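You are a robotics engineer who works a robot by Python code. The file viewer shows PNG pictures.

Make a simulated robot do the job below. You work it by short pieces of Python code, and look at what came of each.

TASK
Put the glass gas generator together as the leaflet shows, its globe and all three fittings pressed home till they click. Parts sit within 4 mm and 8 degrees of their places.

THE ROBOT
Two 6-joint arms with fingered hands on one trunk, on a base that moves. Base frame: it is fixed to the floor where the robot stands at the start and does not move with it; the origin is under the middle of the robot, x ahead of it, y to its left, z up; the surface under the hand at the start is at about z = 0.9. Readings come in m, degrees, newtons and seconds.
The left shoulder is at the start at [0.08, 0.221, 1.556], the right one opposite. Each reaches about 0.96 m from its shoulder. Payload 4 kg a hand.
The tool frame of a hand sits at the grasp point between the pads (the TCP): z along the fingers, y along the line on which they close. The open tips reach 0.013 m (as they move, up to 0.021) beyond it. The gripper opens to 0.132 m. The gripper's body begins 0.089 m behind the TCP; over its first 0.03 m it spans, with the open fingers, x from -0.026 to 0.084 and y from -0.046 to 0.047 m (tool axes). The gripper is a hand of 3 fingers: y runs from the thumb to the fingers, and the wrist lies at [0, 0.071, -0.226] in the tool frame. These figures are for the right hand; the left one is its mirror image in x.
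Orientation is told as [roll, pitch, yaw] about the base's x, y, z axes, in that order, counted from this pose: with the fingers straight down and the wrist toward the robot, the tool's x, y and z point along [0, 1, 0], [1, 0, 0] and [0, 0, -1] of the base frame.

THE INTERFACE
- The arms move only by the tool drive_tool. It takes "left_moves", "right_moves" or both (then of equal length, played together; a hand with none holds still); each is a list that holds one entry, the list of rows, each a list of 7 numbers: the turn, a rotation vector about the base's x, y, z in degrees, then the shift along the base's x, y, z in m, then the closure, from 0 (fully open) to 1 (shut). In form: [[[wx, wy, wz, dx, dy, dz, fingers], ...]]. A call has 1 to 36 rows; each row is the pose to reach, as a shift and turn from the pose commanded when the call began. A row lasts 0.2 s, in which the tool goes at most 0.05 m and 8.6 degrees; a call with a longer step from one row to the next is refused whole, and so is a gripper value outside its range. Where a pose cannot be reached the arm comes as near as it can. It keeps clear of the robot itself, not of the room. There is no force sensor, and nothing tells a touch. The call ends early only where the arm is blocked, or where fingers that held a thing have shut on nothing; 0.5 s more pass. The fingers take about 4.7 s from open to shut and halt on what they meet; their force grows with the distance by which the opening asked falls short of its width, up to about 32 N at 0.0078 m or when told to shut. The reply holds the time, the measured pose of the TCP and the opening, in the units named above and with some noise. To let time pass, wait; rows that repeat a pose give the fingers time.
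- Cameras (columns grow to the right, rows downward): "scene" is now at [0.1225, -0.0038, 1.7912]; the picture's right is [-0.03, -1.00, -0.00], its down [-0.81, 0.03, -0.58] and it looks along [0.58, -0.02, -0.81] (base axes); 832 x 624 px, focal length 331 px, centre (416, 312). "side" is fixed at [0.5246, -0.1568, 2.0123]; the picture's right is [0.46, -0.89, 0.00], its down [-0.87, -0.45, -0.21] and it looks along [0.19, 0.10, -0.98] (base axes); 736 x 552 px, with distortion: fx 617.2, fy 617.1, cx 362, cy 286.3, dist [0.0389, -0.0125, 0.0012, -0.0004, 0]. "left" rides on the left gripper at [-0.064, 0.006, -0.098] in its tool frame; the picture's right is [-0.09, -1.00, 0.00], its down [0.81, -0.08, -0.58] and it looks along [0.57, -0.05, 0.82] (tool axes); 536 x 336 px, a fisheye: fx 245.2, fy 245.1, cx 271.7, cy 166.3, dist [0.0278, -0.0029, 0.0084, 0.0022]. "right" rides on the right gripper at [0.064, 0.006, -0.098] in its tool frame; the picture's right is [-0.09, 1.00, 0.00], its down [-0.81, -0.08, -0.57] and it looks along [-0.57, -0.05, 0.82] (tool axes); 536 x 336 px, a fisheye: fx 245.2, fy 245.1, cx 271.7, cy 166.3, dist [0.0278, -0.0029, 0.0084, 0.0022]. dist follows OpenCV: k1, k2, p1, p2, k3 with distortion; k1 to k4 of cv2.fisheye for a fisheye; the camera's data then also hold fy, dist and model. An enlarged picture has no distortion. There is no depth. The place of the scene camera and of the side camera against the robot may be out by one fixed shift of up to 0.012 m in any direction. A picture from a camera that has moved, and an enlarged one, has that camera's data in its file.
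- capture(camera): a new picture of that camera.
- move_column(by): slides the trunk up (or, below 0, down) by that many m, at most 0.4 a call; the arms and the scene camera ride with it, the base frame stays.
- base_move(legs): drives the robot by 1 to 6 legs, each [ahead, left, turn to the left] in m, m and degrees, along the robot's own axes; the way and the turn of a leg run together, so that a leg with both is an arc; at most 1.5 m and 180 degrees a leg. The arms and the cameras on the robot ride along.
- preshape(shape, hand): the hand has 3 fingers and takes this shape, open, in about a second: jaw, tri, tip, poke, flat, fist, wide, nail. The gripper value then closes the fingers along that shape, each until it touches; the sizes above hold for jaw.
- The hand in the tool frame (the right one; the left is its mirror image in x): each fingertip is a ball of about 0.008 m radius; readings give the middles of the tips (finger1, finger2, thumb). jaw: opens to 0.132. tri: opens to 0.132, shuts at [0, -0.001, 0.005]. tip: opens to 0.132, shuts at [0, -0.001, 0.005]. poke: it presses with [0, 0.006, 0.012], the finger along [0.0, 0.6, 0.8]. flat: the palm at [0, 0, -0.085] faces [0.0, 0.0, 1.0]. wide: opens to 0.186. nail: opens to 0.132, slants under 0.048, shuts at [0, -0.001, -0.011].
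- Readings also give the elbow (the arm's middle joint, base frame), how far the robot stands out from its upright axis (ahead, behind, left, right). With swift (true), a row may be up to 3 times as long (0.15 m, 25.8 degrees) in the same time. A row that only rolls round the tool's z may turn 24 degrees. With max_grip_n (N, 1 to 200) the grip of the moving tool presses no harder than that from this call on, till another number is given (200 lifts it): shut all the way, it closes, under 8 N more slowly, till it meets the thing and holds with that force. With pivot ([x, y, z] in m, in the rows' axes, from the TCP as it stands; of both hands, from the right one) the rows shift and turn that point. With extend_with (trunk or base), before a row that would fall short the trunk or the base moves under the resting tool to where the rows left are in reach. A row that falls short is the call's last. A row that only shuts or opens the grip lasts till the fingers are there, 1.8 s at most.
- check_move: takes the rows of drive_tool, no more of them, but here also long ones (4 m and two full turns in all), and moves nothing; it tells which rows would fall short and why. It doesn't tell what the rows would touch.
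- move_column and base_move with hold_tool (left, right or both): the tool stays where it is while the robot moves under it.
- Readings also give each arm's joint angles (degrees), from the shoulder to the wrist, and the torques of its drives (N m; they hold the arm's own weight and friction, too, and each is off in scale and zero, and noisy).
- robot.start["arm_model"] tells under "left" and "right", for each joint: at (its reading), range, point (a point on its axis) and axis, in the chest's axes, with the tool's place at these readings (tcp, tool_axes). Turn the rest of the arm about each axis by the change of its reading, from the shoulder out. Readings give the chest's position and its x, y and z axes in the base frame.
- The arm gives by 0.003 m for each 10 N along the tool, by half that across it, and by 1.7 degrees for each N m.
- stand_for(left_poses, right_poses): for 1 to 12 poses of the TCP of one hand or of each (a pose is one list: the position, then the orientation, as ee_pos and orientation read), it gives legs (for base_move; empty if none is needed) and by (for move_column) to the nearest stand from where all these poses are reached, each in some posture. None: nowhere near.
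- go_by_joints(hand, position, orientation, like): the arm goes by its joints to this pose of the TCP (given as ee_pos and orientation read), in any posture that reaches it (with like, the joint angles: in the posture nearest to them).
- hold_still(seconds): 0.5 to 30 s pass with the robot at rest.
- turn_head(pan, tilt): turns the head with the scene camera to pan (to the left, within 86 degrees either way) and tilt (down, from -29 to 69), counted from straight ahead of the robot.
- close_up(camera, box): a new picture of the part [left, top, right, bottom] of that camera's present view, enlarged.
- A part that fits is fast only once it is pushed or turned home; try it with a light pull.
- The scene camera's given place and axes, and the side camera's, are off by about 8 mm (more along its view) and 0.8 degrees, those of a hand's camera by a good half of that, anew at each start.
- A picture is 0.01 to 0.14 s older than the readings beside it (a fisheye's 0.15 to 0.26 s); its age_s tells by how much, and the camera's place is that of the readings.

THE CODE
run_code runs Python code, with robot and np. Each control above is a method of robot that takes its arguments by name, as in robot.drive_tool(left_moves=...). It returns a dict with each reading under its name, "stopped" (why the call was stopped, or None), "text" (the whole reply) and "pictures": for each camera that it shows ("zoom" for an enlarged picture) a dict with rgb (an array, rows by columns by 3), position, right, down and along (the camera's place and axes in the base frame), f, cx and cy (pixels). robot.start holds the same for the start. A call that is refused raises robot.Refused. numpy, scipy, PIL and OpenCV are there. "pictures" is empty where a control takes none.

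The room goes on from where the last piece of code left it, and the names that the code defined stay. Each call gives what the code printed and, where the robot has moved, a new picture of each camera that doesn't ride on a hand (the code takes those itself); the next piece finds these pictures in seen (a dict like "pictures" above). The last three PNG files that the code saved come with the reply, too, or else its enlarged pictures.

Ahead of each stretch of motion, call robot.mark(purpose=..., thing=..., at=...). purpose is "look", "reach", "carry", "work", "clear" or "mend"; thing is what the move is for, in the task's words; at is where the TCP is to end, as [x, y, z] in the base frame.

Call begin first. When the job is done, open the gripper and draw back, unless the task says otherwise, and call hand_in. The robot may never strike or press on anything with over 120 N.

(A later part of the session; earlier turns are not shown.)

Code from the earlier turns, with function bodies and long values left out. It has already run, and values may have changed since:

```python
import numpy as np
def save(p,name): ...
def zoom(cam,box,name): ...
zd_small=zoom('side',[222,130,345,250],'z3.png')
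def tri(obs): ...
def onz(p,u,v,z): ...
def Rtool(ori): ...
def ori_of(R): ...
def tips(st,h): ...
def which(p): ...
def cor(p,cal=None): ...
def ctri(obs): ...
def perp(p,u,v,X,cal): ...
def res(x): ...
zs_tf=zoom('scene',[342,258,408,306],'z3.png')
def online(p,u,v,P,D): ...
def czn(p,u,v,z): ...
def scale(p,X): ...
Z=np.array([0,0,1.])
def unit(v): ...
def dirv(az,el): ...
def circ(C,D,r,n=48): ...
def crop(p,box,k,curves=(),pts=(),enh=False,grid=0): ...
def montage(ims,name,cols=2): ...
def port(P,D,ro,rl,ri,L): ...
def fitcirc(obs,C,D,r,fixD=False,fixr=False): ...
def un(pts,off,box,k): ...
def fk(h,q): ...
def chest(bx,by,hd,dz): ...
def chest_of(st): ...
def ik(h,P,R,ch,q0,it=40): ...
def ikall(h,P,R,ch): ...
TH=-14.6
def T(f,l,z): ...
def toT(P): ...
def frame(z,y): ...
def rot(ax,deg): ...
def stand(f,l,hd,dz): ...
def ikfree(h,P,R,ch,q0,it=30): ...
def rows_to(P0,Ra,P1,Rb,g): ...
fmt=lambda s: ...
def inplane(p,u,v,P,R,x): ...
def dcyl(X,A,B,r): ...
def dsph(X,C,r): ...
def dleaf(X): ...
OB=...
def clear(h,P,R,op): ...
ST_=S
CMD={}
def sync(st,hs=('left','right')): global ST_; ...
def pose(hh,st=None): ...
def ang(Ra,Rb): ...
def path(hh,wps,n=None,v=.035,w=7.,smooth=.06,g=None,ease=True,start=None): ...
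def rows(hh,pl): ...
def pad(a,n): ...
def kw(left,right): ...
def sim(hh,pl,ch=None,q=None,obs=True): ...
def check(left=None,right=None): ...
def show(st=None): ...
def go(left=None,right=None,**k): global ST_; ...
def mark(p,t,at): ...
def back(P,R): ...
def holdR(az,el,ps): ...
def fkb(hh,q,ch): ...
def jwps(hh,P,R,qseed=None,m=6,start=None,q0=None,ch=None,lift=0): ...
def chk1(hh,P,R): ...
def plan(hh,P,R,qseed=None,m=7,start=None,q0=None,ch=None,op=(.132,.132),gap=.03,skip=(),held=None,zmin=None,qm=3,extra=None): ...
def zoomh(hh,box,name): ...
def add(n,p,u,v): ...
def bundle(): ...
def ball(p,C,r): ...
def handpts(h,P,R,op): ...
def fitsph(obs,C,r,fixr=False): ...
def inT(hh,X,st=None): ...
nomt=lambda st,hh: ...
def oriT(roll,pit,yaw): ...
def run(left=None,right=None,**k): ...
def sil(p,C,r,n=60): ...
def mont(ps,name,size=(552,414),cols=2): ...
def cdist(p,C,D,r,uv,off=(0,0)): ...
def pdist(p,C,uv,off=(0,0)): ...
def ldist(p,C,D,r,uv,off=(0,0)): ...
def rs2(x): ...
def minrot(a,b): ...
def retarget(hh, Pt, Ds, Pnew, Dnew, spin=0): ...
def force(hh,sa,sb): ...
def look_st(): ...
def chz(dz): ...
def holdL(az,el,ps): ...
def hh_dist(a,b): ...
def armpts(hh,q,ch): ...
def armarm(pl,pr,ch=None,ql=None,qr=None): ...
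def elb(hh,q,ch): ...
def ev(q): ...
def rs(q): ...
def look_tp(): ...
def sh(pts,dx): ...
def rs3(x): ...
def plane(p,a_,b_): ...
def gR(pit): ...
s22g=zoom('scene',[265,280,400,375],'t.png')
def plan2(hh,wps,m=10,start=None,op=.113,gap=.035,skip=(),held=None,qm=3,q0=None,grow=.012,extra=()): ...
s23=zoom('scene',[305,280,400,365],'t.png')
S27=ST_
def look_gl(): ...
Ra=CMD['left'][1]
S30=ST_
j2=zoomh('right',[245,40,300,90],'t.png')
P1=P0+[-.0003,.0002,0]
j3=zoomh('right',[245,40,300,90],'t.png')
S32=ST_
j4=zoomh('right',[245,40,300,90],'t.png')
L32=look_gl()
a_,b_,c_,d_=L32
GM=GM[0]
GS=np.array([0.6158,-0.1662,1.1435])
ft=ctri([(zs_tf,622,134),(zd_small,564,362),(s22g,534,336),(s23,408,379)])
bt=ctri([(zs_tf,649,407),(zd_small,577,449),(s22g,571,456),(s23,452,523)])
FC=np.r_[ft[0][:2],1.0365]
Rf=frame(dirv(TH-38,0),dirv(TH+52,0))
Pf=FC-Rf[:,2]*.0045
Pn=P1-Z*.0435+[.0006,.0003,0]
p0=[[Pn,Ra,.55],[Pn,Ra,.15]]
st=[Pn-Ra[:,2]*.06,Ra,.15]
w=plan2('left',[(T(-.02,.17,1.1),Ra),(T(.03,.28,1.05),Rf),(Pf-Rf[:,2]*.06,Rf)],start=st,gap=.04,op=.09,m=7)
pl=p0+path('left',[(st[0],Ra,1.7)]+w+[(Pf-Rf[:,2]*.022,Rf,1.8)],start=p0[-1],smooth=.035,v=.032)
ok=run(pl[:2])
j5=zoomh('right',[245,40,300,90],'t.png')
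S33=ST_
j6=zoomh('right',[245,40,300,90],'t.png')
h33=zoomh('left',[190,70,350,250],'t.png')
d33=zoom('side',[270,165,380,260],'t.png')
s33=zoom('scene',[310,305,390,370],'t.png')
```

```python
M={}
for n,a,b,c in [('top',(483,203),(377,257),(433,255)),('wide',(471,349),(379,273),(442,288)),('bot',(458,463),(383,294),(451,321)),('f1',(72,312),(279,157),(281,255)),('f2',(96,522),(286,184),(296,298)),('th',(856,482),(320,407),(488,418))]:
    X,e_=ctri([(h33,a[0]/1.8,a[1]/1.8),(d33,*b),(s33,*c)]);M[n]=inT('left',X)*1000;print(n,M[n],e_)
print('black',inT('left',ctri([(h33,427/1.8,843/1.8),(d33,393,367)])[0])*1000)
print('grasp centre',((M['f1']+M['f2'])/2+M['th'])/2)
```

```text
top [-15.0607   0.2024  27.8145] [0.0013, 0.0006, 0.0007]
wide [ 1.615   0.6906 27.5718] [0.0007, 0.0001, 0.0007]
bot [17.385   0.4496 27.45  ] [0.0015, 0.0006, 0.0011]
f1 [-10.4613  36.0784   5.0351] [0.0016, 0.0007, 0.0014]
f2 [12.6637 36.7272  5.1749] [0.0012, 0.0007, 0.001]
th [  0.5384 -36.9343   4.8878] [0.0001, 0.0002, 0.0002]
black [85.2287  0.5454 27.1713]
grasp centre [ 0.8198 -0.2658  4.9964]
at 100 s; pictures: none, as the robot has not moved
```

```python
Pg=CMD['left'][0]+Rf@np.array([.0003,.0004,.0226])
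pl=path('left',[(Pg,Rf)],n=5)
for i,g_ in zip((-3,-2,-1),(.61,.64,.67)): pl[i][2]=g_
mark('reach','safety funnel',Pg)
run(pl)
S34=ST_
dd=inT('left',pose('left')[0],S33)*1000;print('moved',dd)
err=np.array([.3,.4,22.6])-dd
Pg2=Pg+Rf@(err/1000) if np.abs(err).max()>.9 else Pg
run([[Pg2,Rf,.70],[Pg2,Rf,1.]],max_grip_n=20)
S35=ST_
h35=zoomh('left',[190,70,350,290],'t.png');d35=zoom('side',[270,165,380,260],'t.png');s35=zoom('scene',[310,305,390,370],'t.png')
crop(h35,(0,0,536,536),1.8).save('t.png');mont([s35,d35],'z2.png',None)
print(force('left',S34,S35),ST_['left_fingertips'])
```

```text
left 5 margins [17, 18, 18, 19, 19] maxdq 1 q [ 18.   4.   0.  70.  88. -96. -16.]
  clear {'sphere': 191, 'dome': 206, 'neck': 217, 'uport': 258, 'lport': 197, 'leaf': 211, 'table': 79, 'funnel': 2, 'stopper': 170, 'tap': 278, 'globe': 214}
t 102.0 stopped None chest [0.2176, 0.0526, 1.5365] [0.2143, 0.0544, -14.7]
left [0.8093, 0.0503, 1.0364] [-90.2, 0.2, 37.1] open 0.0422 err mm [0.  1.9 0.2] q [18.4, 3.4, 0.0, 71.3, 88.5, -96.3, -15.5] tq [-0.81, 10.33, -0.38, 4.06, 0.94, -0.44, -0.2]
right [0.584, -0.3053, 1.23] [-28.6, 36.7, -143.1] open 0.0738 err mm [0.6 0.4 1.4] q [34.8, 12.2, 0.0, 113.7, 93.3, -109.8, 147.7] tq [1.34, 11.14, -0.88, 6.11, 0.87, 0.53, 0.0]
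moved [-0.7289  1.7882 22.1701]
left 2 margins [19, 19] maxdq 1 q [ 18.   4.   0.  70.  88. -96. -16.]
  clear {'sphere': 190, 'dome': 205, 'neck': 216, 'uport': 257, 'lport': 196, 'leaf': 210, 'table': 78, 'funnel': -20, 'stopper': 169, 'tap': 277, 'globe': 214}
t 103.6 stopped None chest [0.2175, 0.0525, 1.5365] [0.2143, 0.0544, -14.7]
left [0.8068, 0.0469, 1.0363] [-90.1, 0.3, 37.3] open 0.0268 err mm [-1.6 -0.4  1.1] q [18.2, 3.2, 0.0, 71.3, 88.5, -96.2, -15.6] tq [-0.31, 10.46, -0.37, 4.0, 1.0, -0.41, -0.21]
right [0.5839, -0.3054, 1.2301] [-28.6, 36.7, -143.1] open 0.0738 err mm [0.5 0.3 1.5] q [34.8, 12.2, 0.0, 113.7, 93.3, -109.8, 147.7] tq [1.28, 11.41, -0.81, 6.07, 0.86, 0.58, -0.02]
[-0.2067  1.1631  0.1558] [[-0.0119, 0.0227, 0.0048], [0.0115, 0.0203, 0.0045], [0.0001, -0.019, 0.0021]]
at 104 s; pictures: scene, side, t.png, z2.png
```

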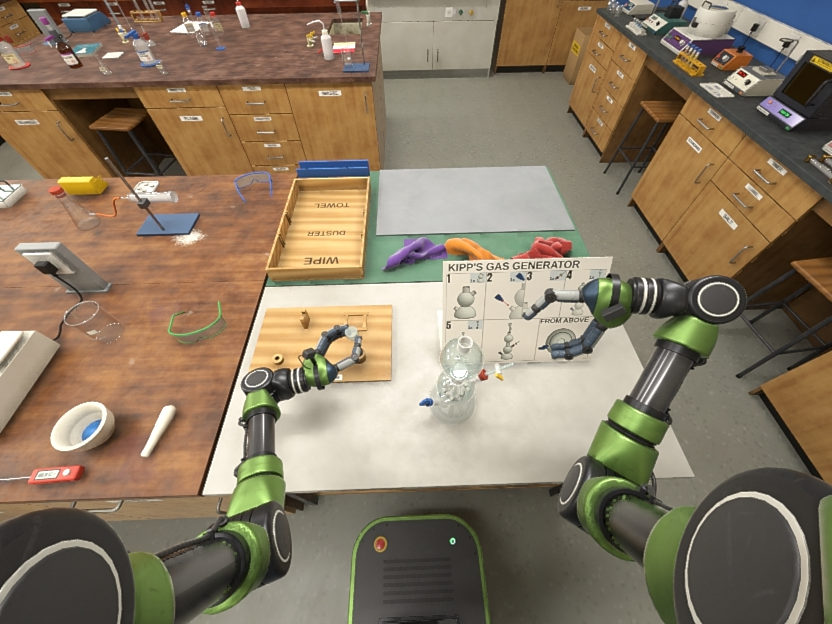

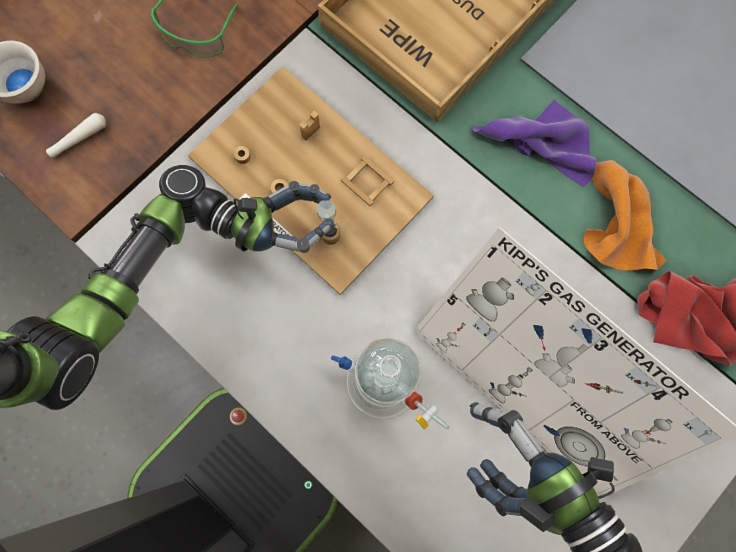

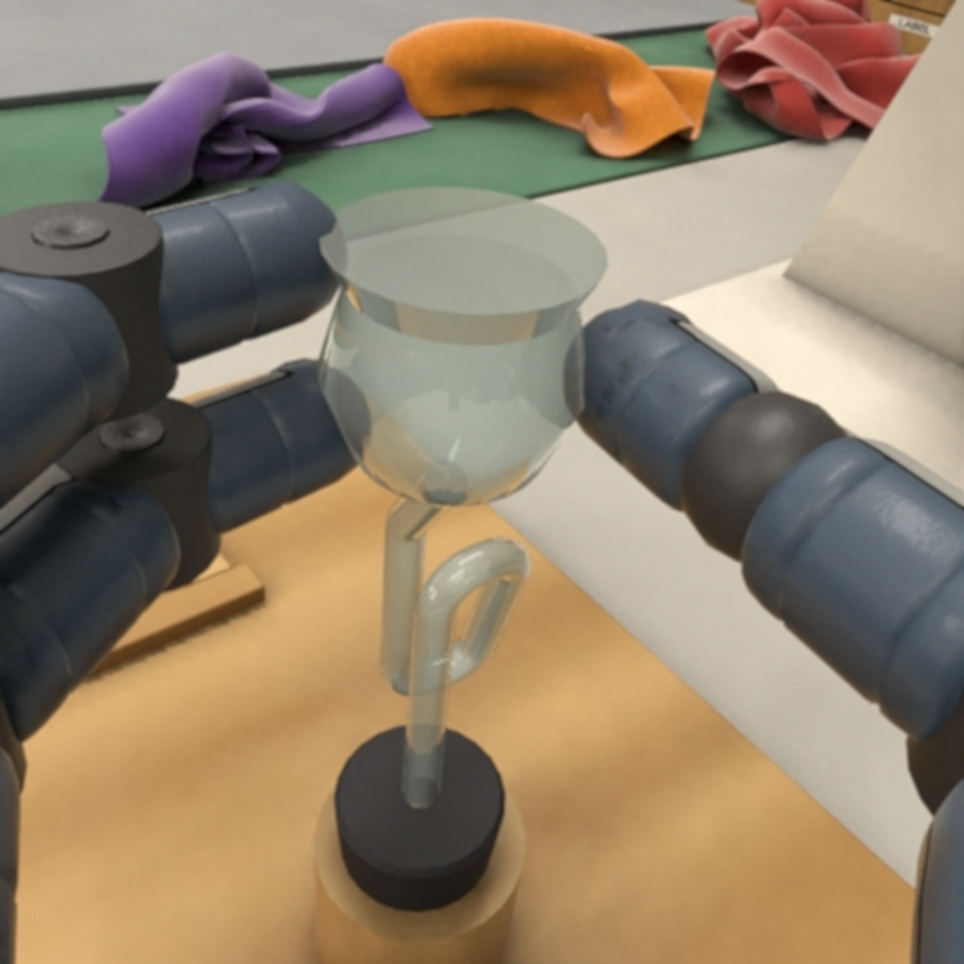

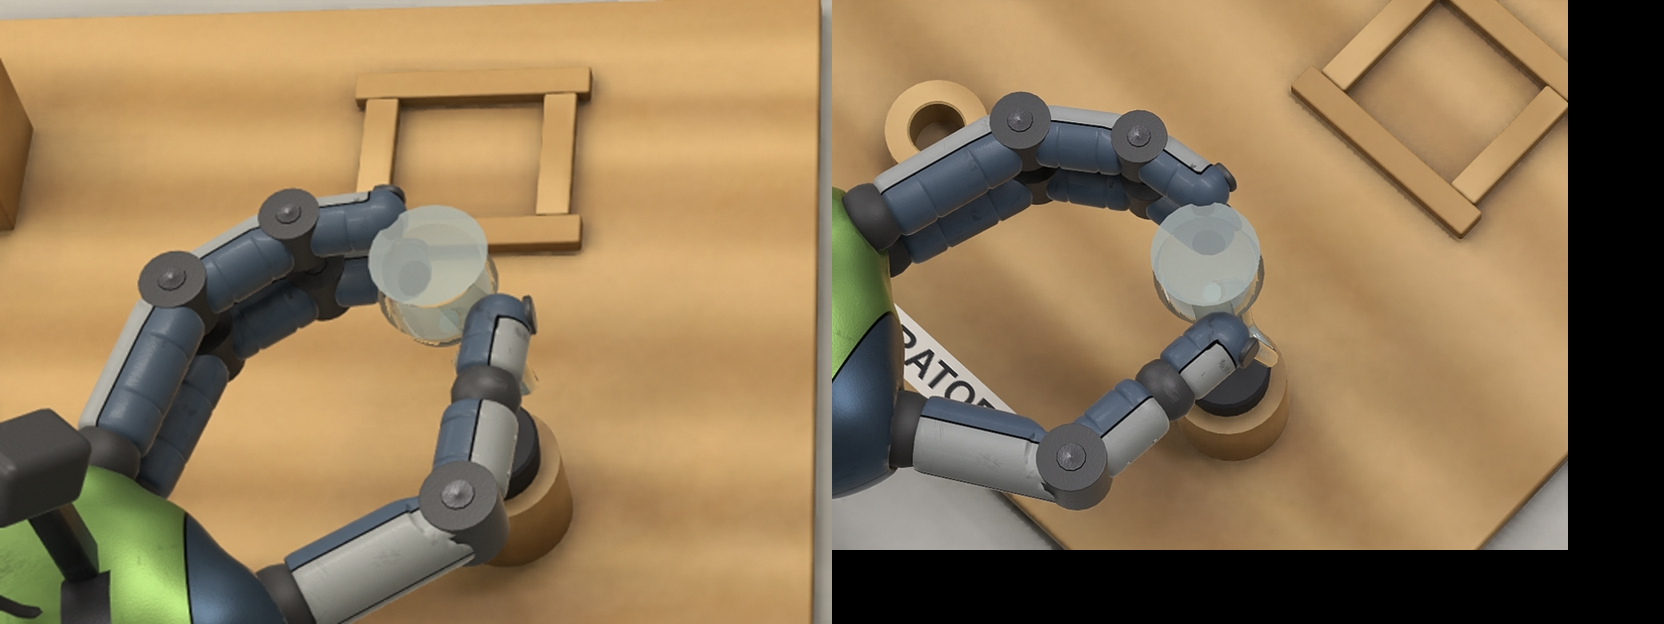

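```python
mark('carry','safety funnel',[GM[0],GM[1],1.34])
run([[Pg2+Z*dz,Rf,1.] for dz in (.003,.008,.015,.023,.032,.042)])
S36=ST_
h36=zoomh('left',[190,70,350,290],'t.png');d36=zoom('side',[270,165,380,260],'t.png');s36=zoom('scene',[310,305,390,370],'t.png');r36=zoomh('right',[140,0,240,75],'t.png')
mont([h36,r36],'t.png',(800,800));mont([s36,d36],'z2.png',None)
print(ST_['left_fingertips'])
```

```text
left 6 margins [19, 19, 19, 19, 19, 19] maxdq 2 q [ 18.   2.   0.  80.  89. -96.  -8.]
  clear {'sphere': 195, 'dome': 210, 'neck': 221, 'uport': 263, 'lport': 197, 'leaf': 222, 'table': 81, 'funnel': -20, 'stopper': 170, 'tap': 282, 'globe': 205}
t 105.3 stopped None chest [0.2174, 0.0526, 1.5365] [0.2143, 0.0544, -14.7]
left [0.808, 0.0468, 1.0771] [-90.1, 0.2, 37.3] open 0.0268 err mm [-0.4 -0.5 -0.1] q [18.2, 1.0, 0.0, 81.0, 89.3, -96.3, -8.1] tq [-0.64, 9.29, -0.48, 5.03, 1.07, -0.25, -0.19]
right [0.5839, -0.3053, 1.2301] [-28.6, 36.7, -143.1] open 0.0738 err mm [0.5 0.4 1.5] q [34.8, 12.2, 0.0, 113.7, 93.3, -109.8, 147.7] tq [1.23, 11.6, -0.69, 5.8, 0.85, 0.57, -0.03]
[[-0.0119, 0.0227, 0.0048], [0.0115, 0.0203, 0.0045], [0.0001, -0.019, 0.0021]]
at 105 s; pictures: scene, side, t.png, z2.png
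```

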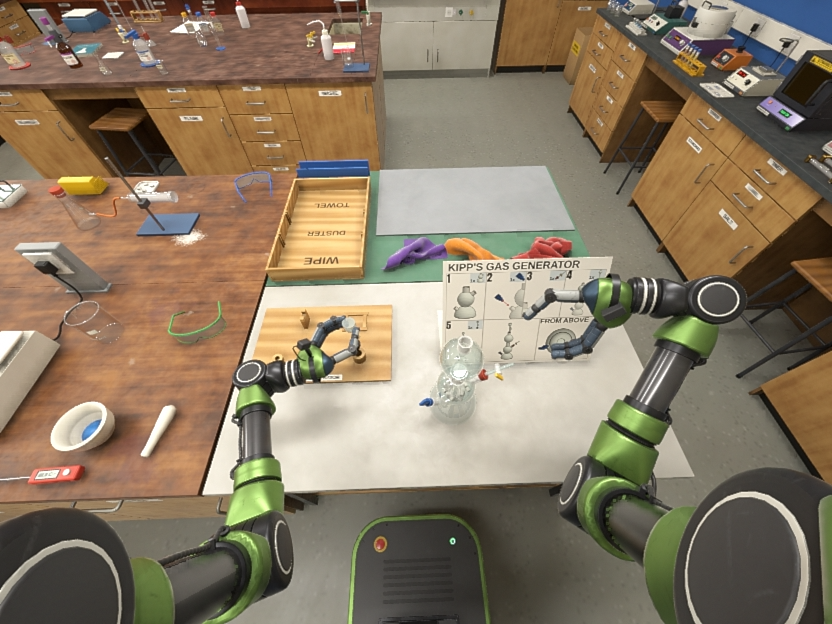

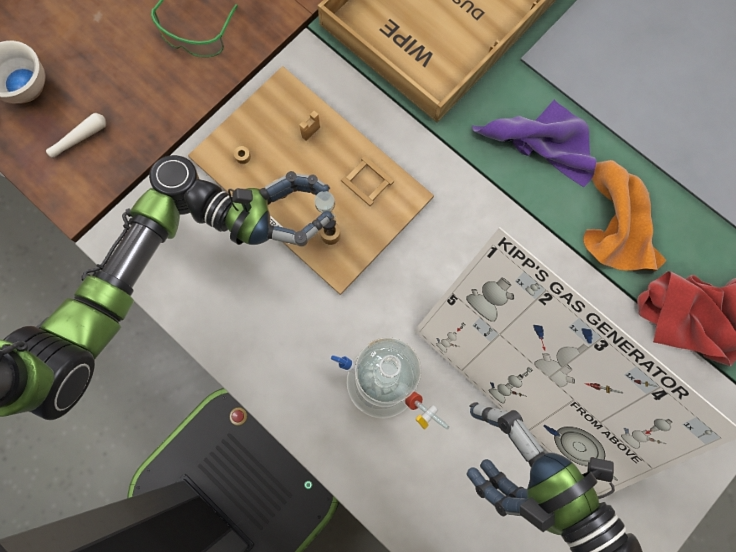

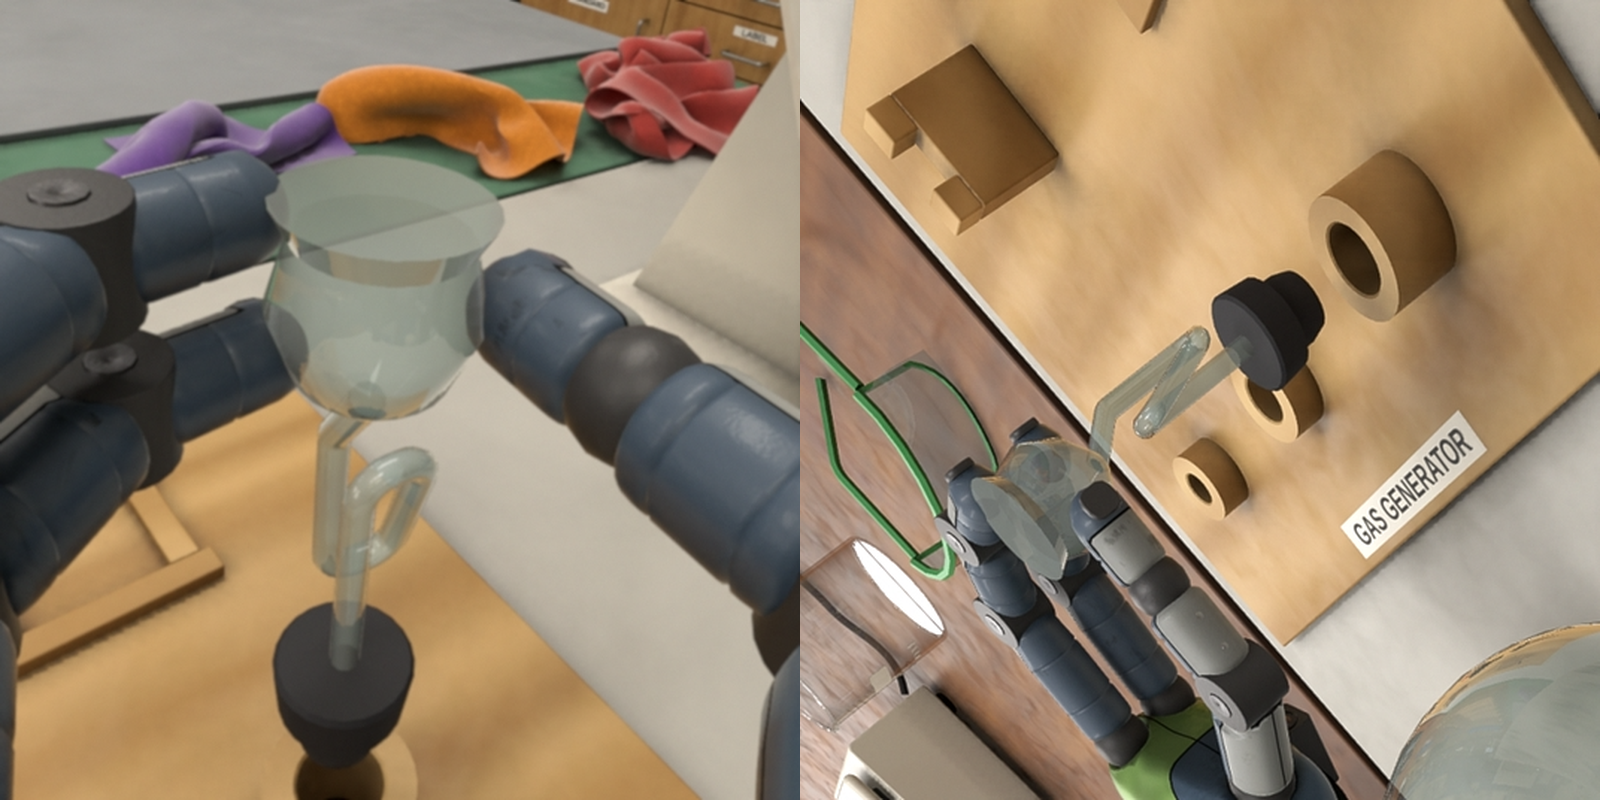

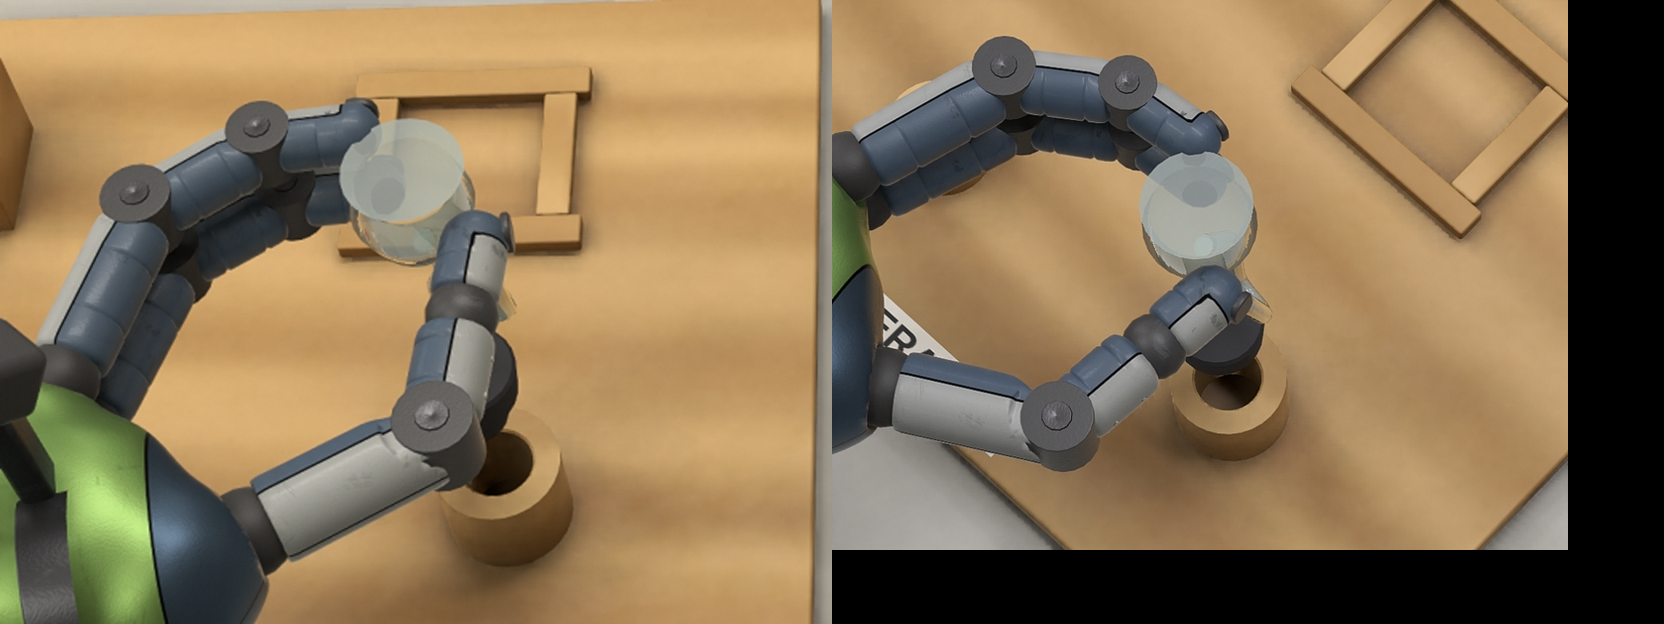

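```python
OB.pop('funnel')
Ppre=np.r_[GM[:2],1.342]-Rf@np.array([0,.002,.005])
Pc=CMD['left'][0]
pl=path('left',[(T(.105,.2,1.2),Rf),(T(.035,.075,1.345),Rf),(Ppre+Z*.016,Rf,1.3),(Ppre,Rf,2)],smooth=.05,v=.032)
held=np.array([[.093,.002,.005,.014],[.108,.002,.005,.01],[.05,0,.015,.015]])
print([round(min((fn(held[:,:3]@p[1].T+p[0])-held[:,3]).min() for fn in OB.values()),3) for p in pl]);armarm(pl,[CMD['right']])
run(pl)
S37=ST_
def look_fu():
    a=zoomh('left',[225,205,300,285],'t.png');b=zoomh('right',[120,120,230,230],'t.png');c=zoom('scene',[435,275,520,360],'t.png');d=zoom('side',[360,325,440,395],'t.png')
    mont([a,b],'t.png',None);mont([c,d],'z2.png',None);return a,b,c,d
L37=look_fu()
```

```text
[np.float64(0.059), np.float64(0.072), np.float64(0.092), np.float64(0.117), np.float64(0.142), np.float64(0.166), np.float64(0.15), np.float64(0.135), np.float64(0.116), np.float64(0.1), np.float64(0.086), np.float64(0.076), np.float64(0.069), np.float64(0.053), np.float64(0.037), np.float64(0.026), np.float64(0.022), np.float64(0.018), np.float64(0.013), np.float64(0.011)]
arm-arm [322, 322, 322, 322, 306, 288, 269, 249, 231, 214, 200, 188, 179, 169, 157, 146, 136, 128, 124, 122] arm-room 132
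left 20 margins [20, 20, 21, 23, 24, 26, 28, 30, 26, 22, 18, 15, 12, 10, 8, 8, 8, 8, 8, 9] maxdq 6 q [-31. -10.   0. 138.  60. -58.  47.]
  clear {'sphere': 198, 'dome': 232, 'neck': 195, 'uport': 249, 'lport': 216, 'leaf': 217, 'table': 127, 'stopper': 185, 'tap': 229, 'globe': 108}
t 109.9 stopped None chest [0.2168, 0.0521, 1.5364] [0.2143, 0.0544, -14.7]
left [0.6108, -0.1627, 1.3423] [-90.1, 0.2, 37.3] open 0.0264 err mm [-1.3 -0.7  0.3] q [-31.2, -10.7, 0.0, 139.0, 60.1, -57.4, 47.0] tq [-0.85, 5.52, -0.9, 5.09, 0.53, 0.74, -0.33]
right [0.5841, -0.3053, 1.23] [-28.6, 36.8, -143.1] open 0.0738 err mm [0.7 0.4 1.4] q [34.8, 12.2, 0.0, 113.6, 93.2, -109.7, 147.7] tq [1.3, 11.48, -0.76, 6.18, 0.88, 0.54, 0.02]
at 110 s; pictures: scene, side, t.png, z2.png
```

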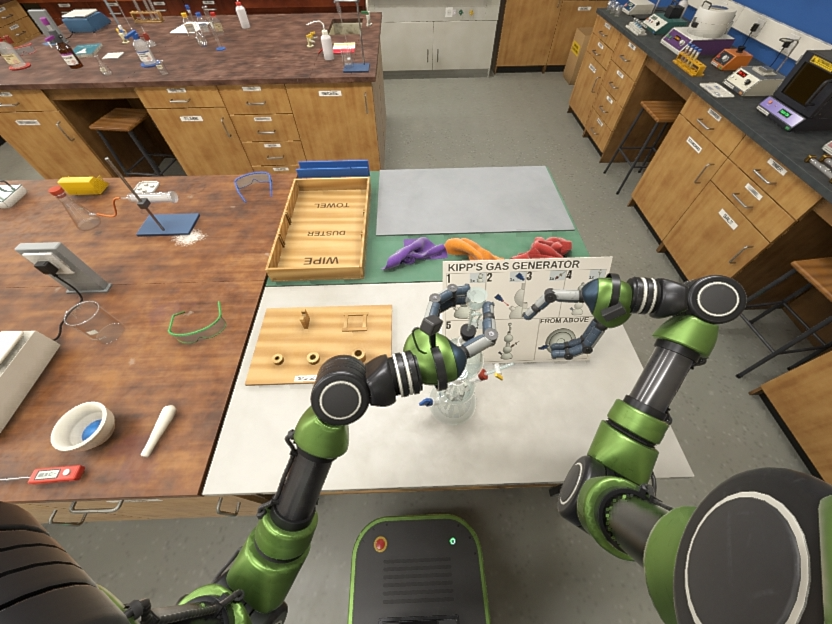

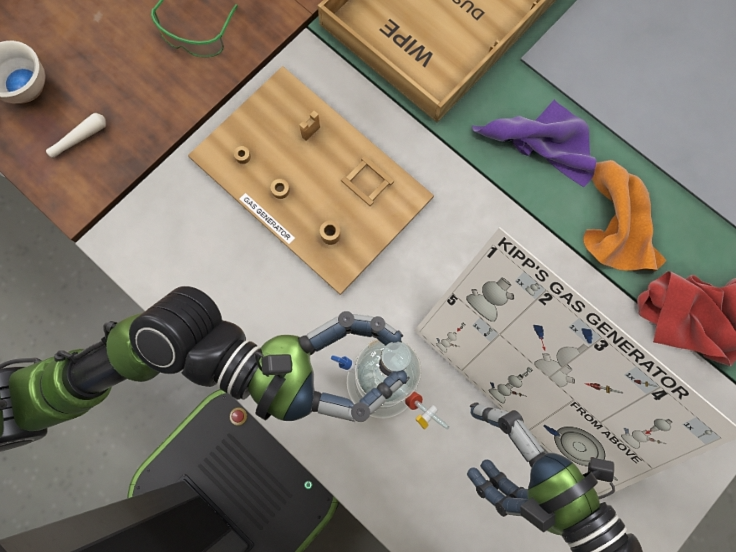

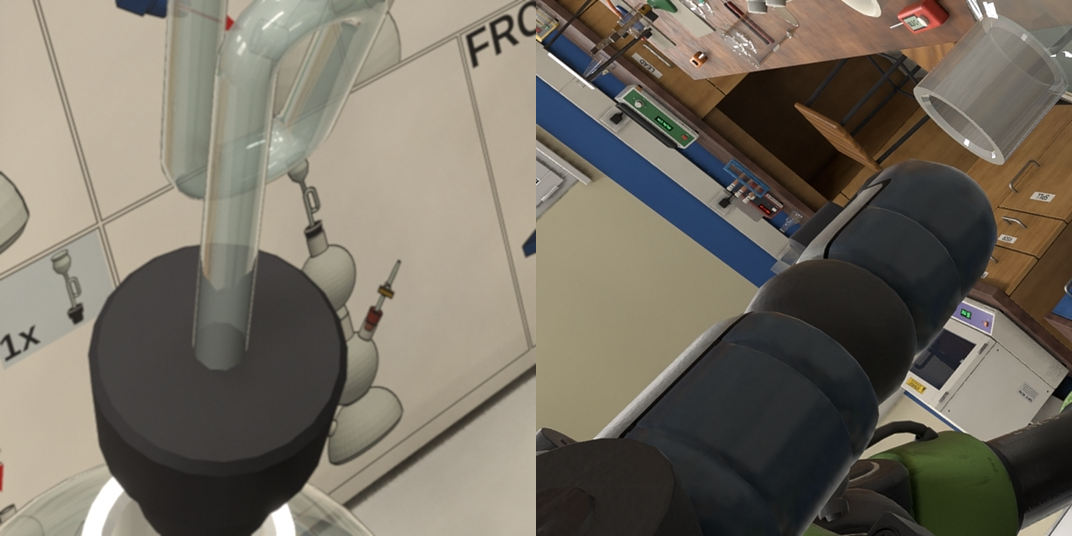

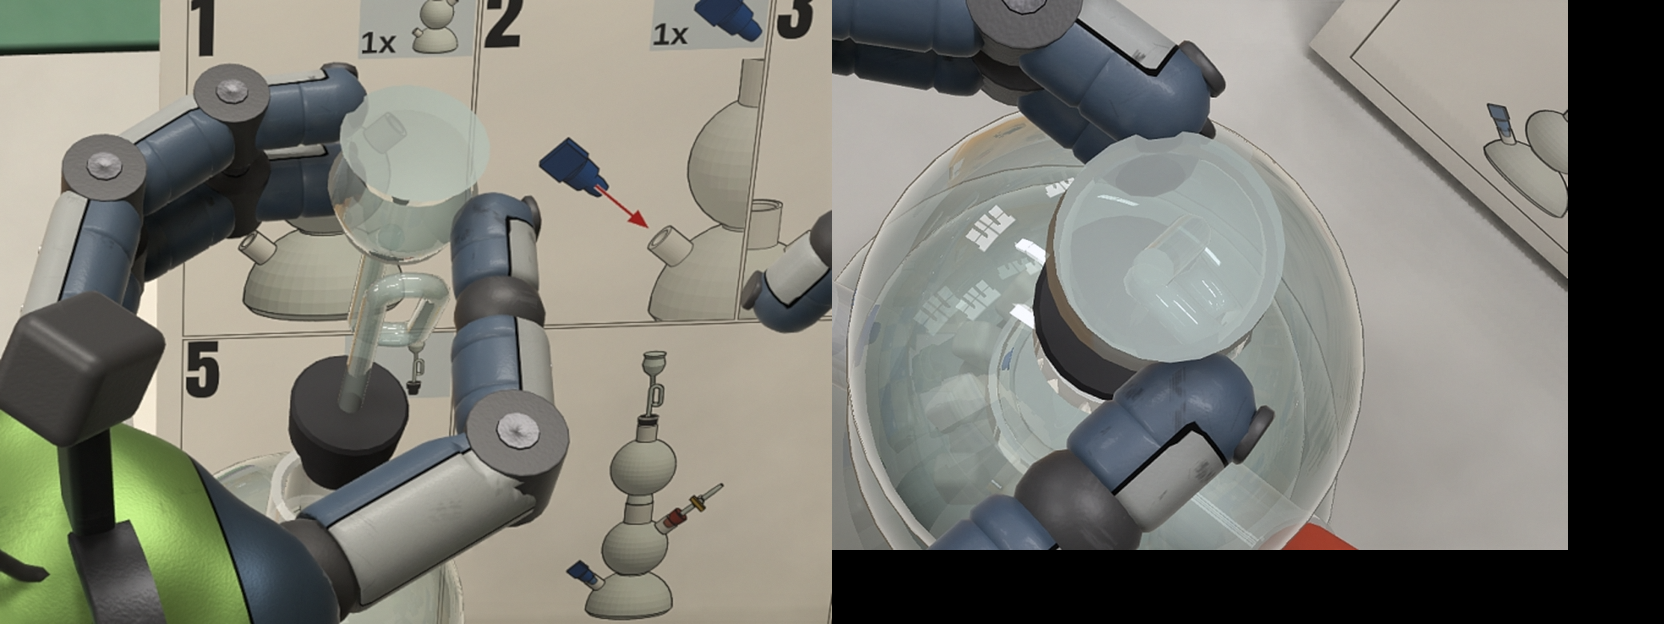

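```python
a37=zoomh('left',[225,235,295,305],'t.png');c37=zoom('scene',[447,318,487,352],'t.png');d37=zoom('side',[374,345,414,382],'t.png');e37=zoomh('left',[190,70,350,290],'t.png')
mont([a37,e37],'t.png',(804,804));mont([c37,d37],'z2.png',None)
```

```text
at 110 s; pictures: t.png, z2.png
```

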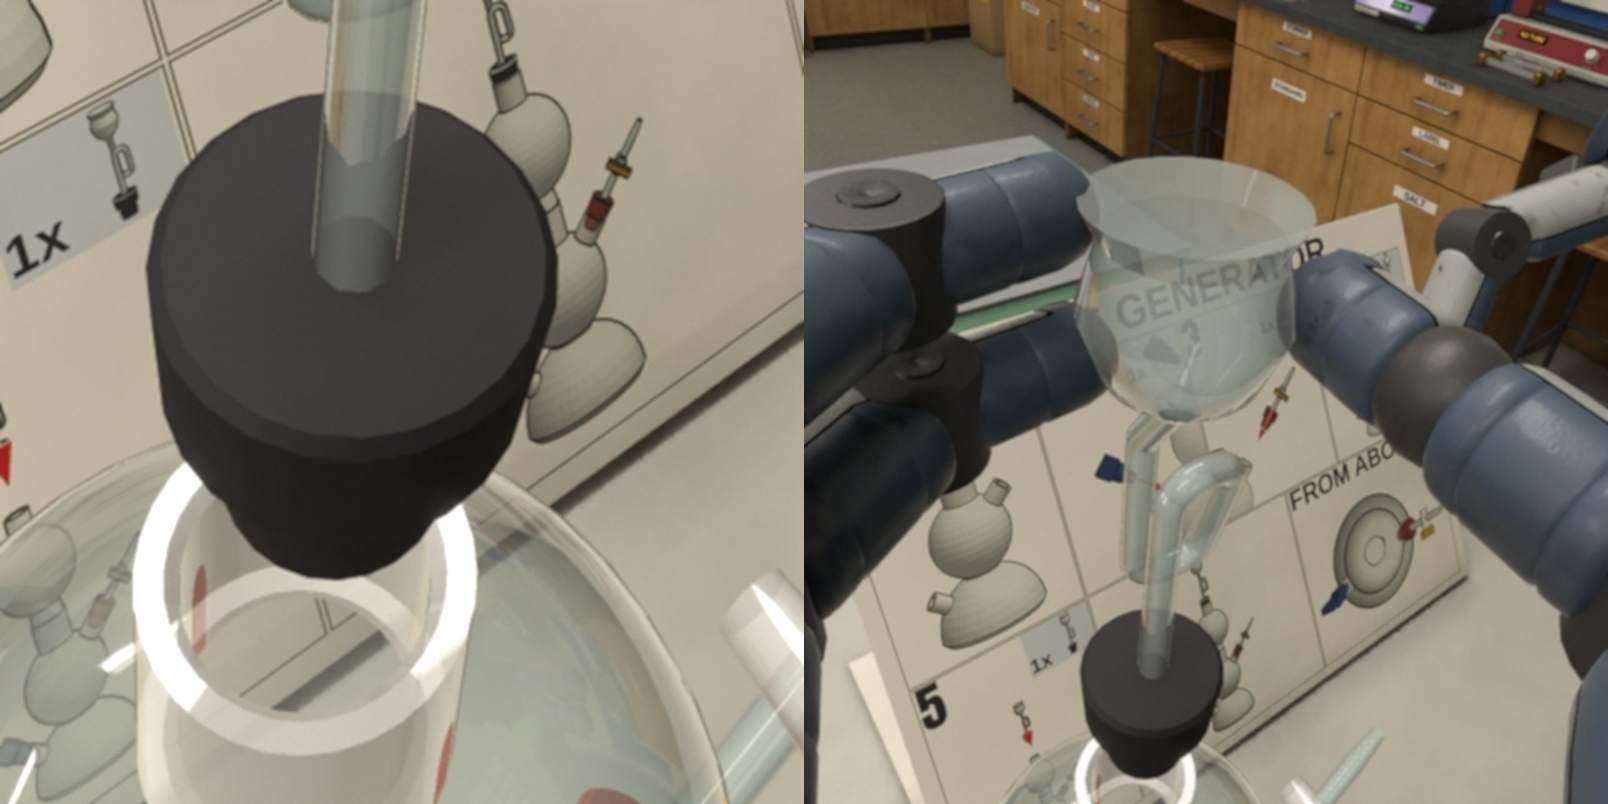

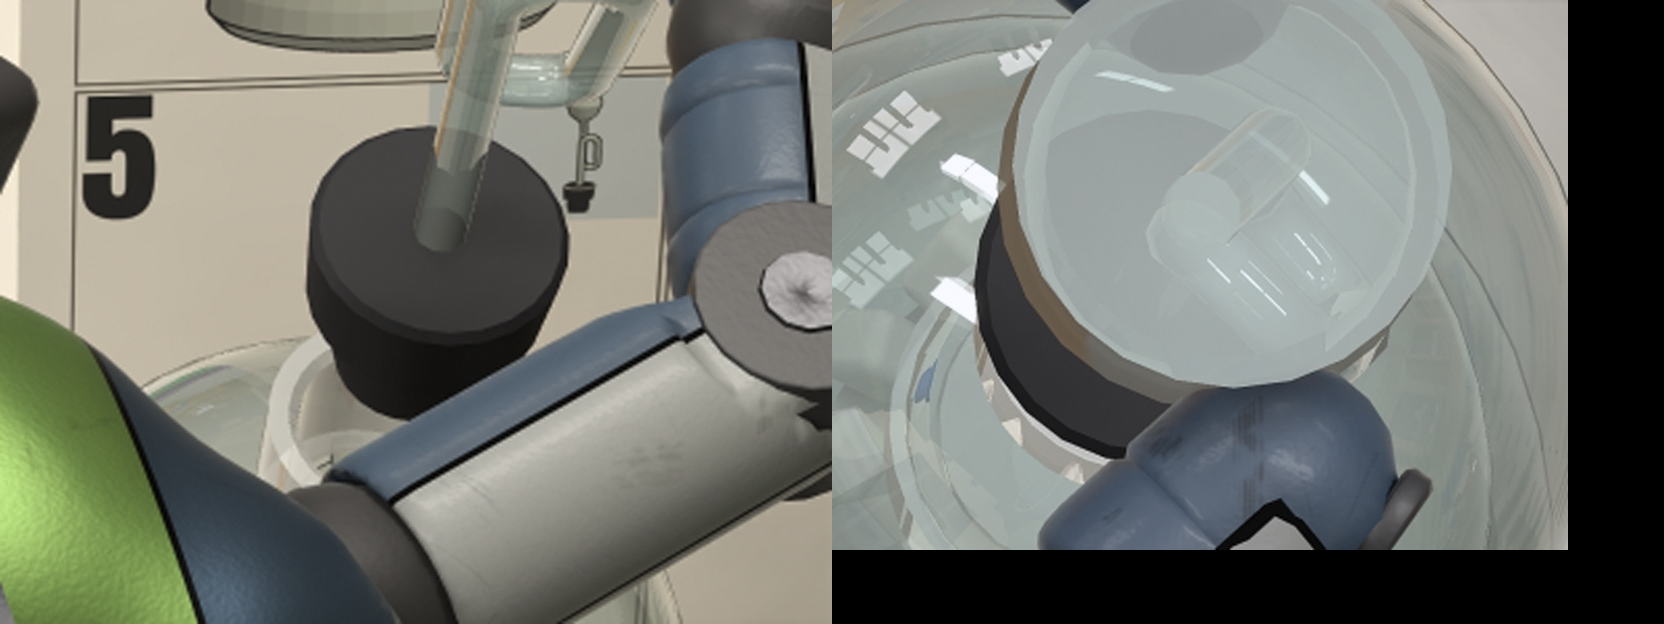

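```python
ob_m=[(a37,305/1.5,583/1.5),(L32[2],416,170),(L32[3],369,250)];ob_b=[(a37,355/1.5,254/1.5),(c37,440,230),(d37,317,280)];ob_t=[(e37,392/1.5,208/1.5),(L37[2],415,145),(L37[3],338,245)]
for idx in ([0,1,2],[1,2],[0,2],[0,1]):
    m_,b_,t_=[ctri([o[i] for i in idx]) for o in (ob_m,ob_b,ob_t)];print(idx,m_,(b_[0]-m_[0])*1000,b_[1],(t_[0]-b_[0])*1000,t_[1])
m_,b_,t_=[ctri(o)[0] for o in (ob_m,ob_b,ob_t)]
Df=unit(t_-b_)
cv_=[circ(m_,Z,.0135),circ(b_,Df,.0135),circ(b_-Df*.013,Df,.0125),circ(b_-Df*.029,Df,.0085)]
montage([crop(a37,(0,0,536,536),1,cv_),crop(c37,(200,80,650,560),1.1,cv_),crop(d37,(80,60,560,540),1.1,cv_)],'t.png',3)
# loop direction
lp=ctri([(e37,(1243-804)/1.5,468/1.5),(L37[2],436,292)]);print(lp,np.degrees(np.arctan2(*(lp[0]-b_)[1::-1])))
```

```text
[0, 1, 2] (array([ 0.6174, -0.1643,  1.2072]), [0.0025, 0.0023, 0.0004]) [-2.6926 -0.0318 47.8201] [0.0015, 0.0017, 0.0004] [ -0.2667  -1.7531 101.6584] [0.0013, 0.0011, 0.0008]
[1, 2] (array([ 0.6168, -0.1648,  1.2119]), [0.0001, 0.0001]) [-3.0073  0.2582 46.926 ] [0.0003, 0.0003] [-0.4876 -1.6507 99.9484] [0.0002, 0.0002]
[0, 2] (array([ 0.6181, -0.1646,  1.2004]), [0.0001, 0.0001]) [-3.1621  0.5557 52.2579] [0.0004, 0.0004] [ -0.4906  -1.3989 103.8966] [0.0009, 0.0009]
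[0, 1] (array([ 0.6161, -0.1629,  1.2108]), [0.0023, 0.0023]) [ 2.0693 -4.4864 37.5106] [0.0014, 0.0014] [ -1.429   -0.6487 106.3955] [0.0007, 0.0007]
(array([ 0.6103, -0.1789,  1.3027]), [0.0007, 0.0007]) -107.007786699701
at 110 s; pictures: t.png
```

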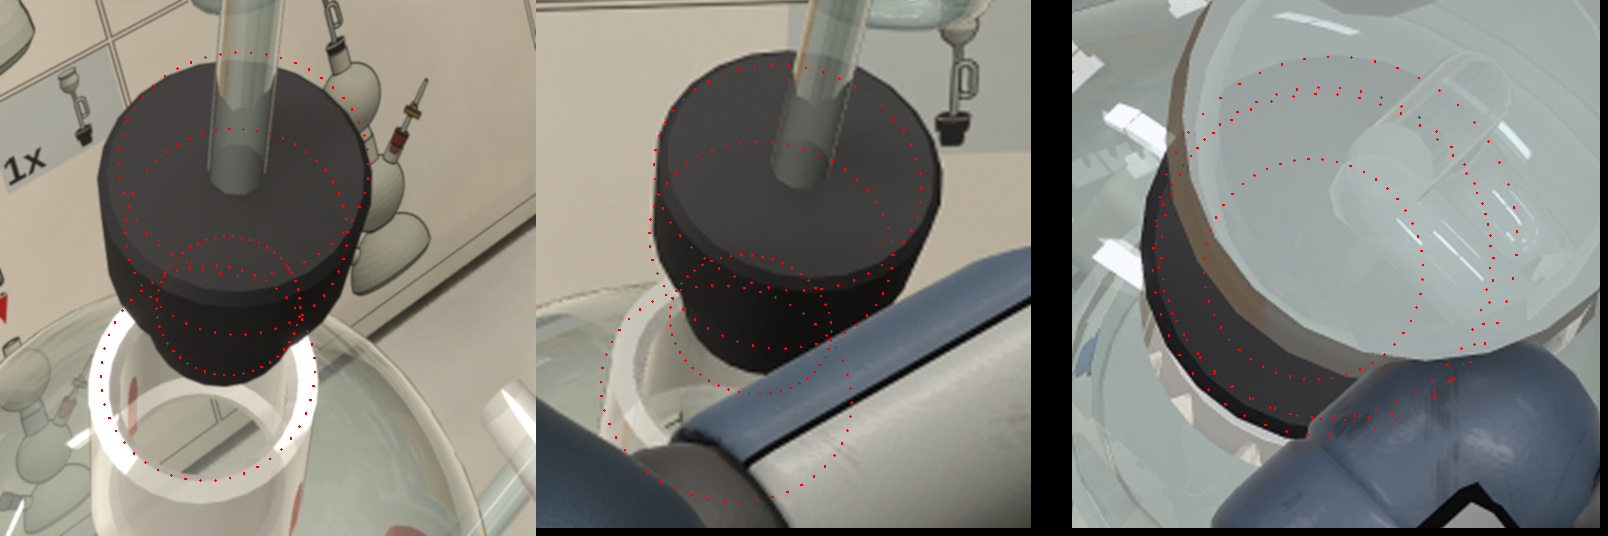

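```python
print(CMD['left'])
print(m_,b_,t_,Df,GM)
a=zoomh('left',[225,235,295,305],'t.png'); b=zoom('scene',[447,318,487,352],'t.png'); c=zoom('side',[374,345,414,382],'t.png')
mont([a,b,c],'m.png',None,3)
```

```text
[array([ 0.6121, -0.162 ,  1.342 ]), array([[ 0.    ,  0.7944,  0.6074],
       [ 0.    ,  0.6074, -0.7944],
       [-1.    ,  0.    ,  0.    ]]), 1.0]
[ 0.6174 -0.1643  1.2072] [ 0.6147 -0.1644  1.255 ] [ 0.6145 -0.1661  1.3567] [-0.0026 -0.0172  0.9998] [ 0.6168 -0.1648  1.2119]
at 110 s; pictures: t.png
```

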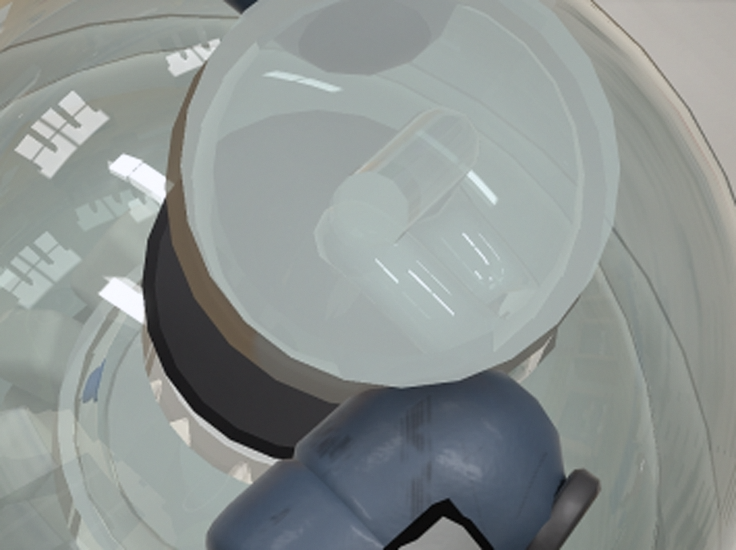

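```python
mont([b,c],'z2.png',None)
print(b['rgb'].shape,c['rgb'].shape)
```

```text
(624, 832, 3) (550, 736, 3)
at 110 s; pictures: z2.png
```

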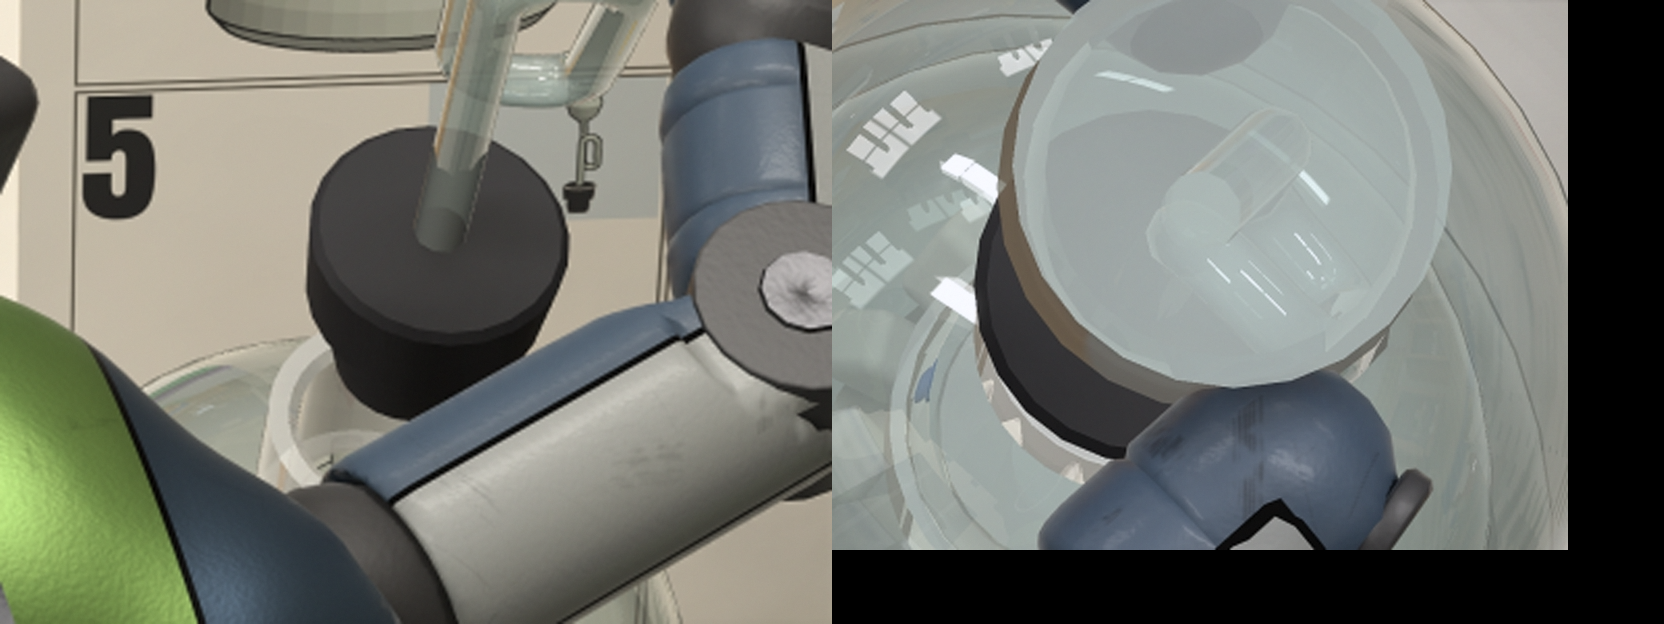

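```python
save(a,'t.png')
Pm,Rm=pose('left');print(Pm,ST_['left_orientation'])
# target: bung top 33 mm over mouth
Pt=GM+np.array([-.003,.0003,.047])
Pn,Rn=retarget('left',Pt,Df,GM+np.array([0,0,.0335]),Z)
print(Pn,Pn-CMD['left'][0],ang(Rn,CMD['left'][1]))
```

```text
[ 0.6108 -0.1627  1.3423] [-90.1, 0.2, 37.3]
[ 0.6153 -0.1609  1.3285] [ 0.0032  0.0011 -0.0135] 0.9993071091065828
at 110 s; pictures: t.png
```

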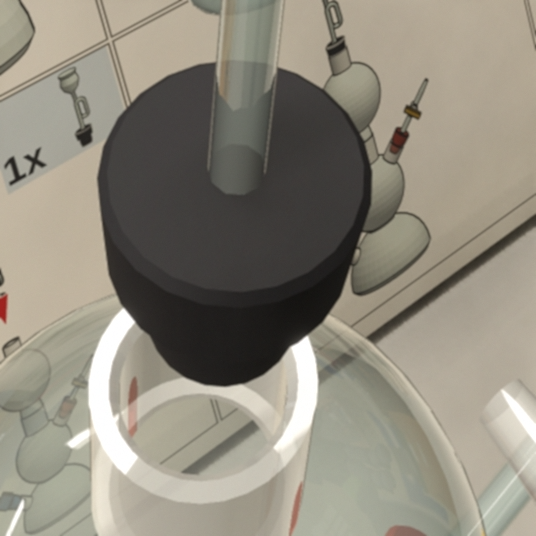

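```python
mark('carry','safety funnel',Pn)
rows=path('left',[(Pn,Rn)],n=4)
print(run(rows))
S38=ST_
def lk():
    a=zoomh('left',[225,235,295,305],'t.png'); b=zoom('scene',[447,322,487,356],'t.png'); c=zoom('side',[374,345,414,382],'t.png')
    mont([a,b],'t.png',None);save(c,'z2.png');return a,b,c
a,b,c=lk()
```

```text
left 4 margins [9, 10, 10, 11] maxdq 1 q [-30. -12.   0. 136.  64. -56.  43.]
  clear {'sphere': 252, 'dome': 339, 'neck': 223, 'uport': 248, 'lport': 336, 'leaf': 282, 'table': 368, 'stopper': 307, 'tap': 217, 'globe': 95}
Traceback (most recent call last):
  File "code92", line 3, in <module>
    print(run(rows))
          ~~~^^^^^^
  File "code32", line 10, in run
    t=robot.check_move(**kw(left,right))['text']
                         ~~^^^^^^^^^^^^
  File "code16", line 31, in kw
    if left:k['left_moves']=rows('left',pad(left,n))
                            ~~~~^^^^^^^^^^^^^^^^^^^^
TypeError: 'list' object is not callable
at 110 s; pictures: none, as the robot has not moved
```

```python
def rows(hh,pl): return [[rows_to(CMD[hh][0],CMD[hh][1],p[0],p[1],float(p[2])) for p in pl]]
mark('carry','safety funnel',Pn)
pl=path('left',[(Pn,Rn)],n=4)
print(run(pl))
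S38=ST_
def lk():
    a=zoomh('left',[225,235,295,305],'t.png'); b=zoom('scene',[447,322,487,356],'t.png'); c=zoom('side',[374,345,414,382],'t.png')
    mont([a,b],'t.png',None);save(c,'z2.png');return a,b,c
a,b,c=lk()
```

```text
left 4 margins [9, 10, 10, 11] maxdq 1 q [-30. -12.   0. 136.  64. -56.  43.]
  clear {'sphere': 252, 'dome': 339, 'neck': 223, 'uport': 248, 'lport': 336, 'leaf': 282, 'table': 368, 'stopper': 307, 'tap': 217, 'globe': 95}
t 111.1 stopped None chest [0.2168, 0.0522, 1.5364] [0.2143, 0.0544, -14.7]
left [0.6142, -0.1614, 1.3292] [-90.5, 0.6, 37.2] open 0.0264 err mm [-1.1 -0.5  0.7] q [-30.4, -12.0, 0.0, 137.0, 63.2, -55.9, 43.1] tq [-0.43, 5.35, -0.31, 4.75, 0.55, 0.66, -0.28]
right [0.5841, -0.3052, 1.23] [-28.6, 36.7, -143.1] open 0.0738 err mm [0.7 0.5 1.4] q [34.8, 12.2, 0.0, 113.6, 93.2, -109.7, 147.7] tq [1.3, 11.57, -0.74, 5.94, 0.88, 0.56, -0.01]
True
at 111 s; pictures: scene, side, t.png, z2.png
```

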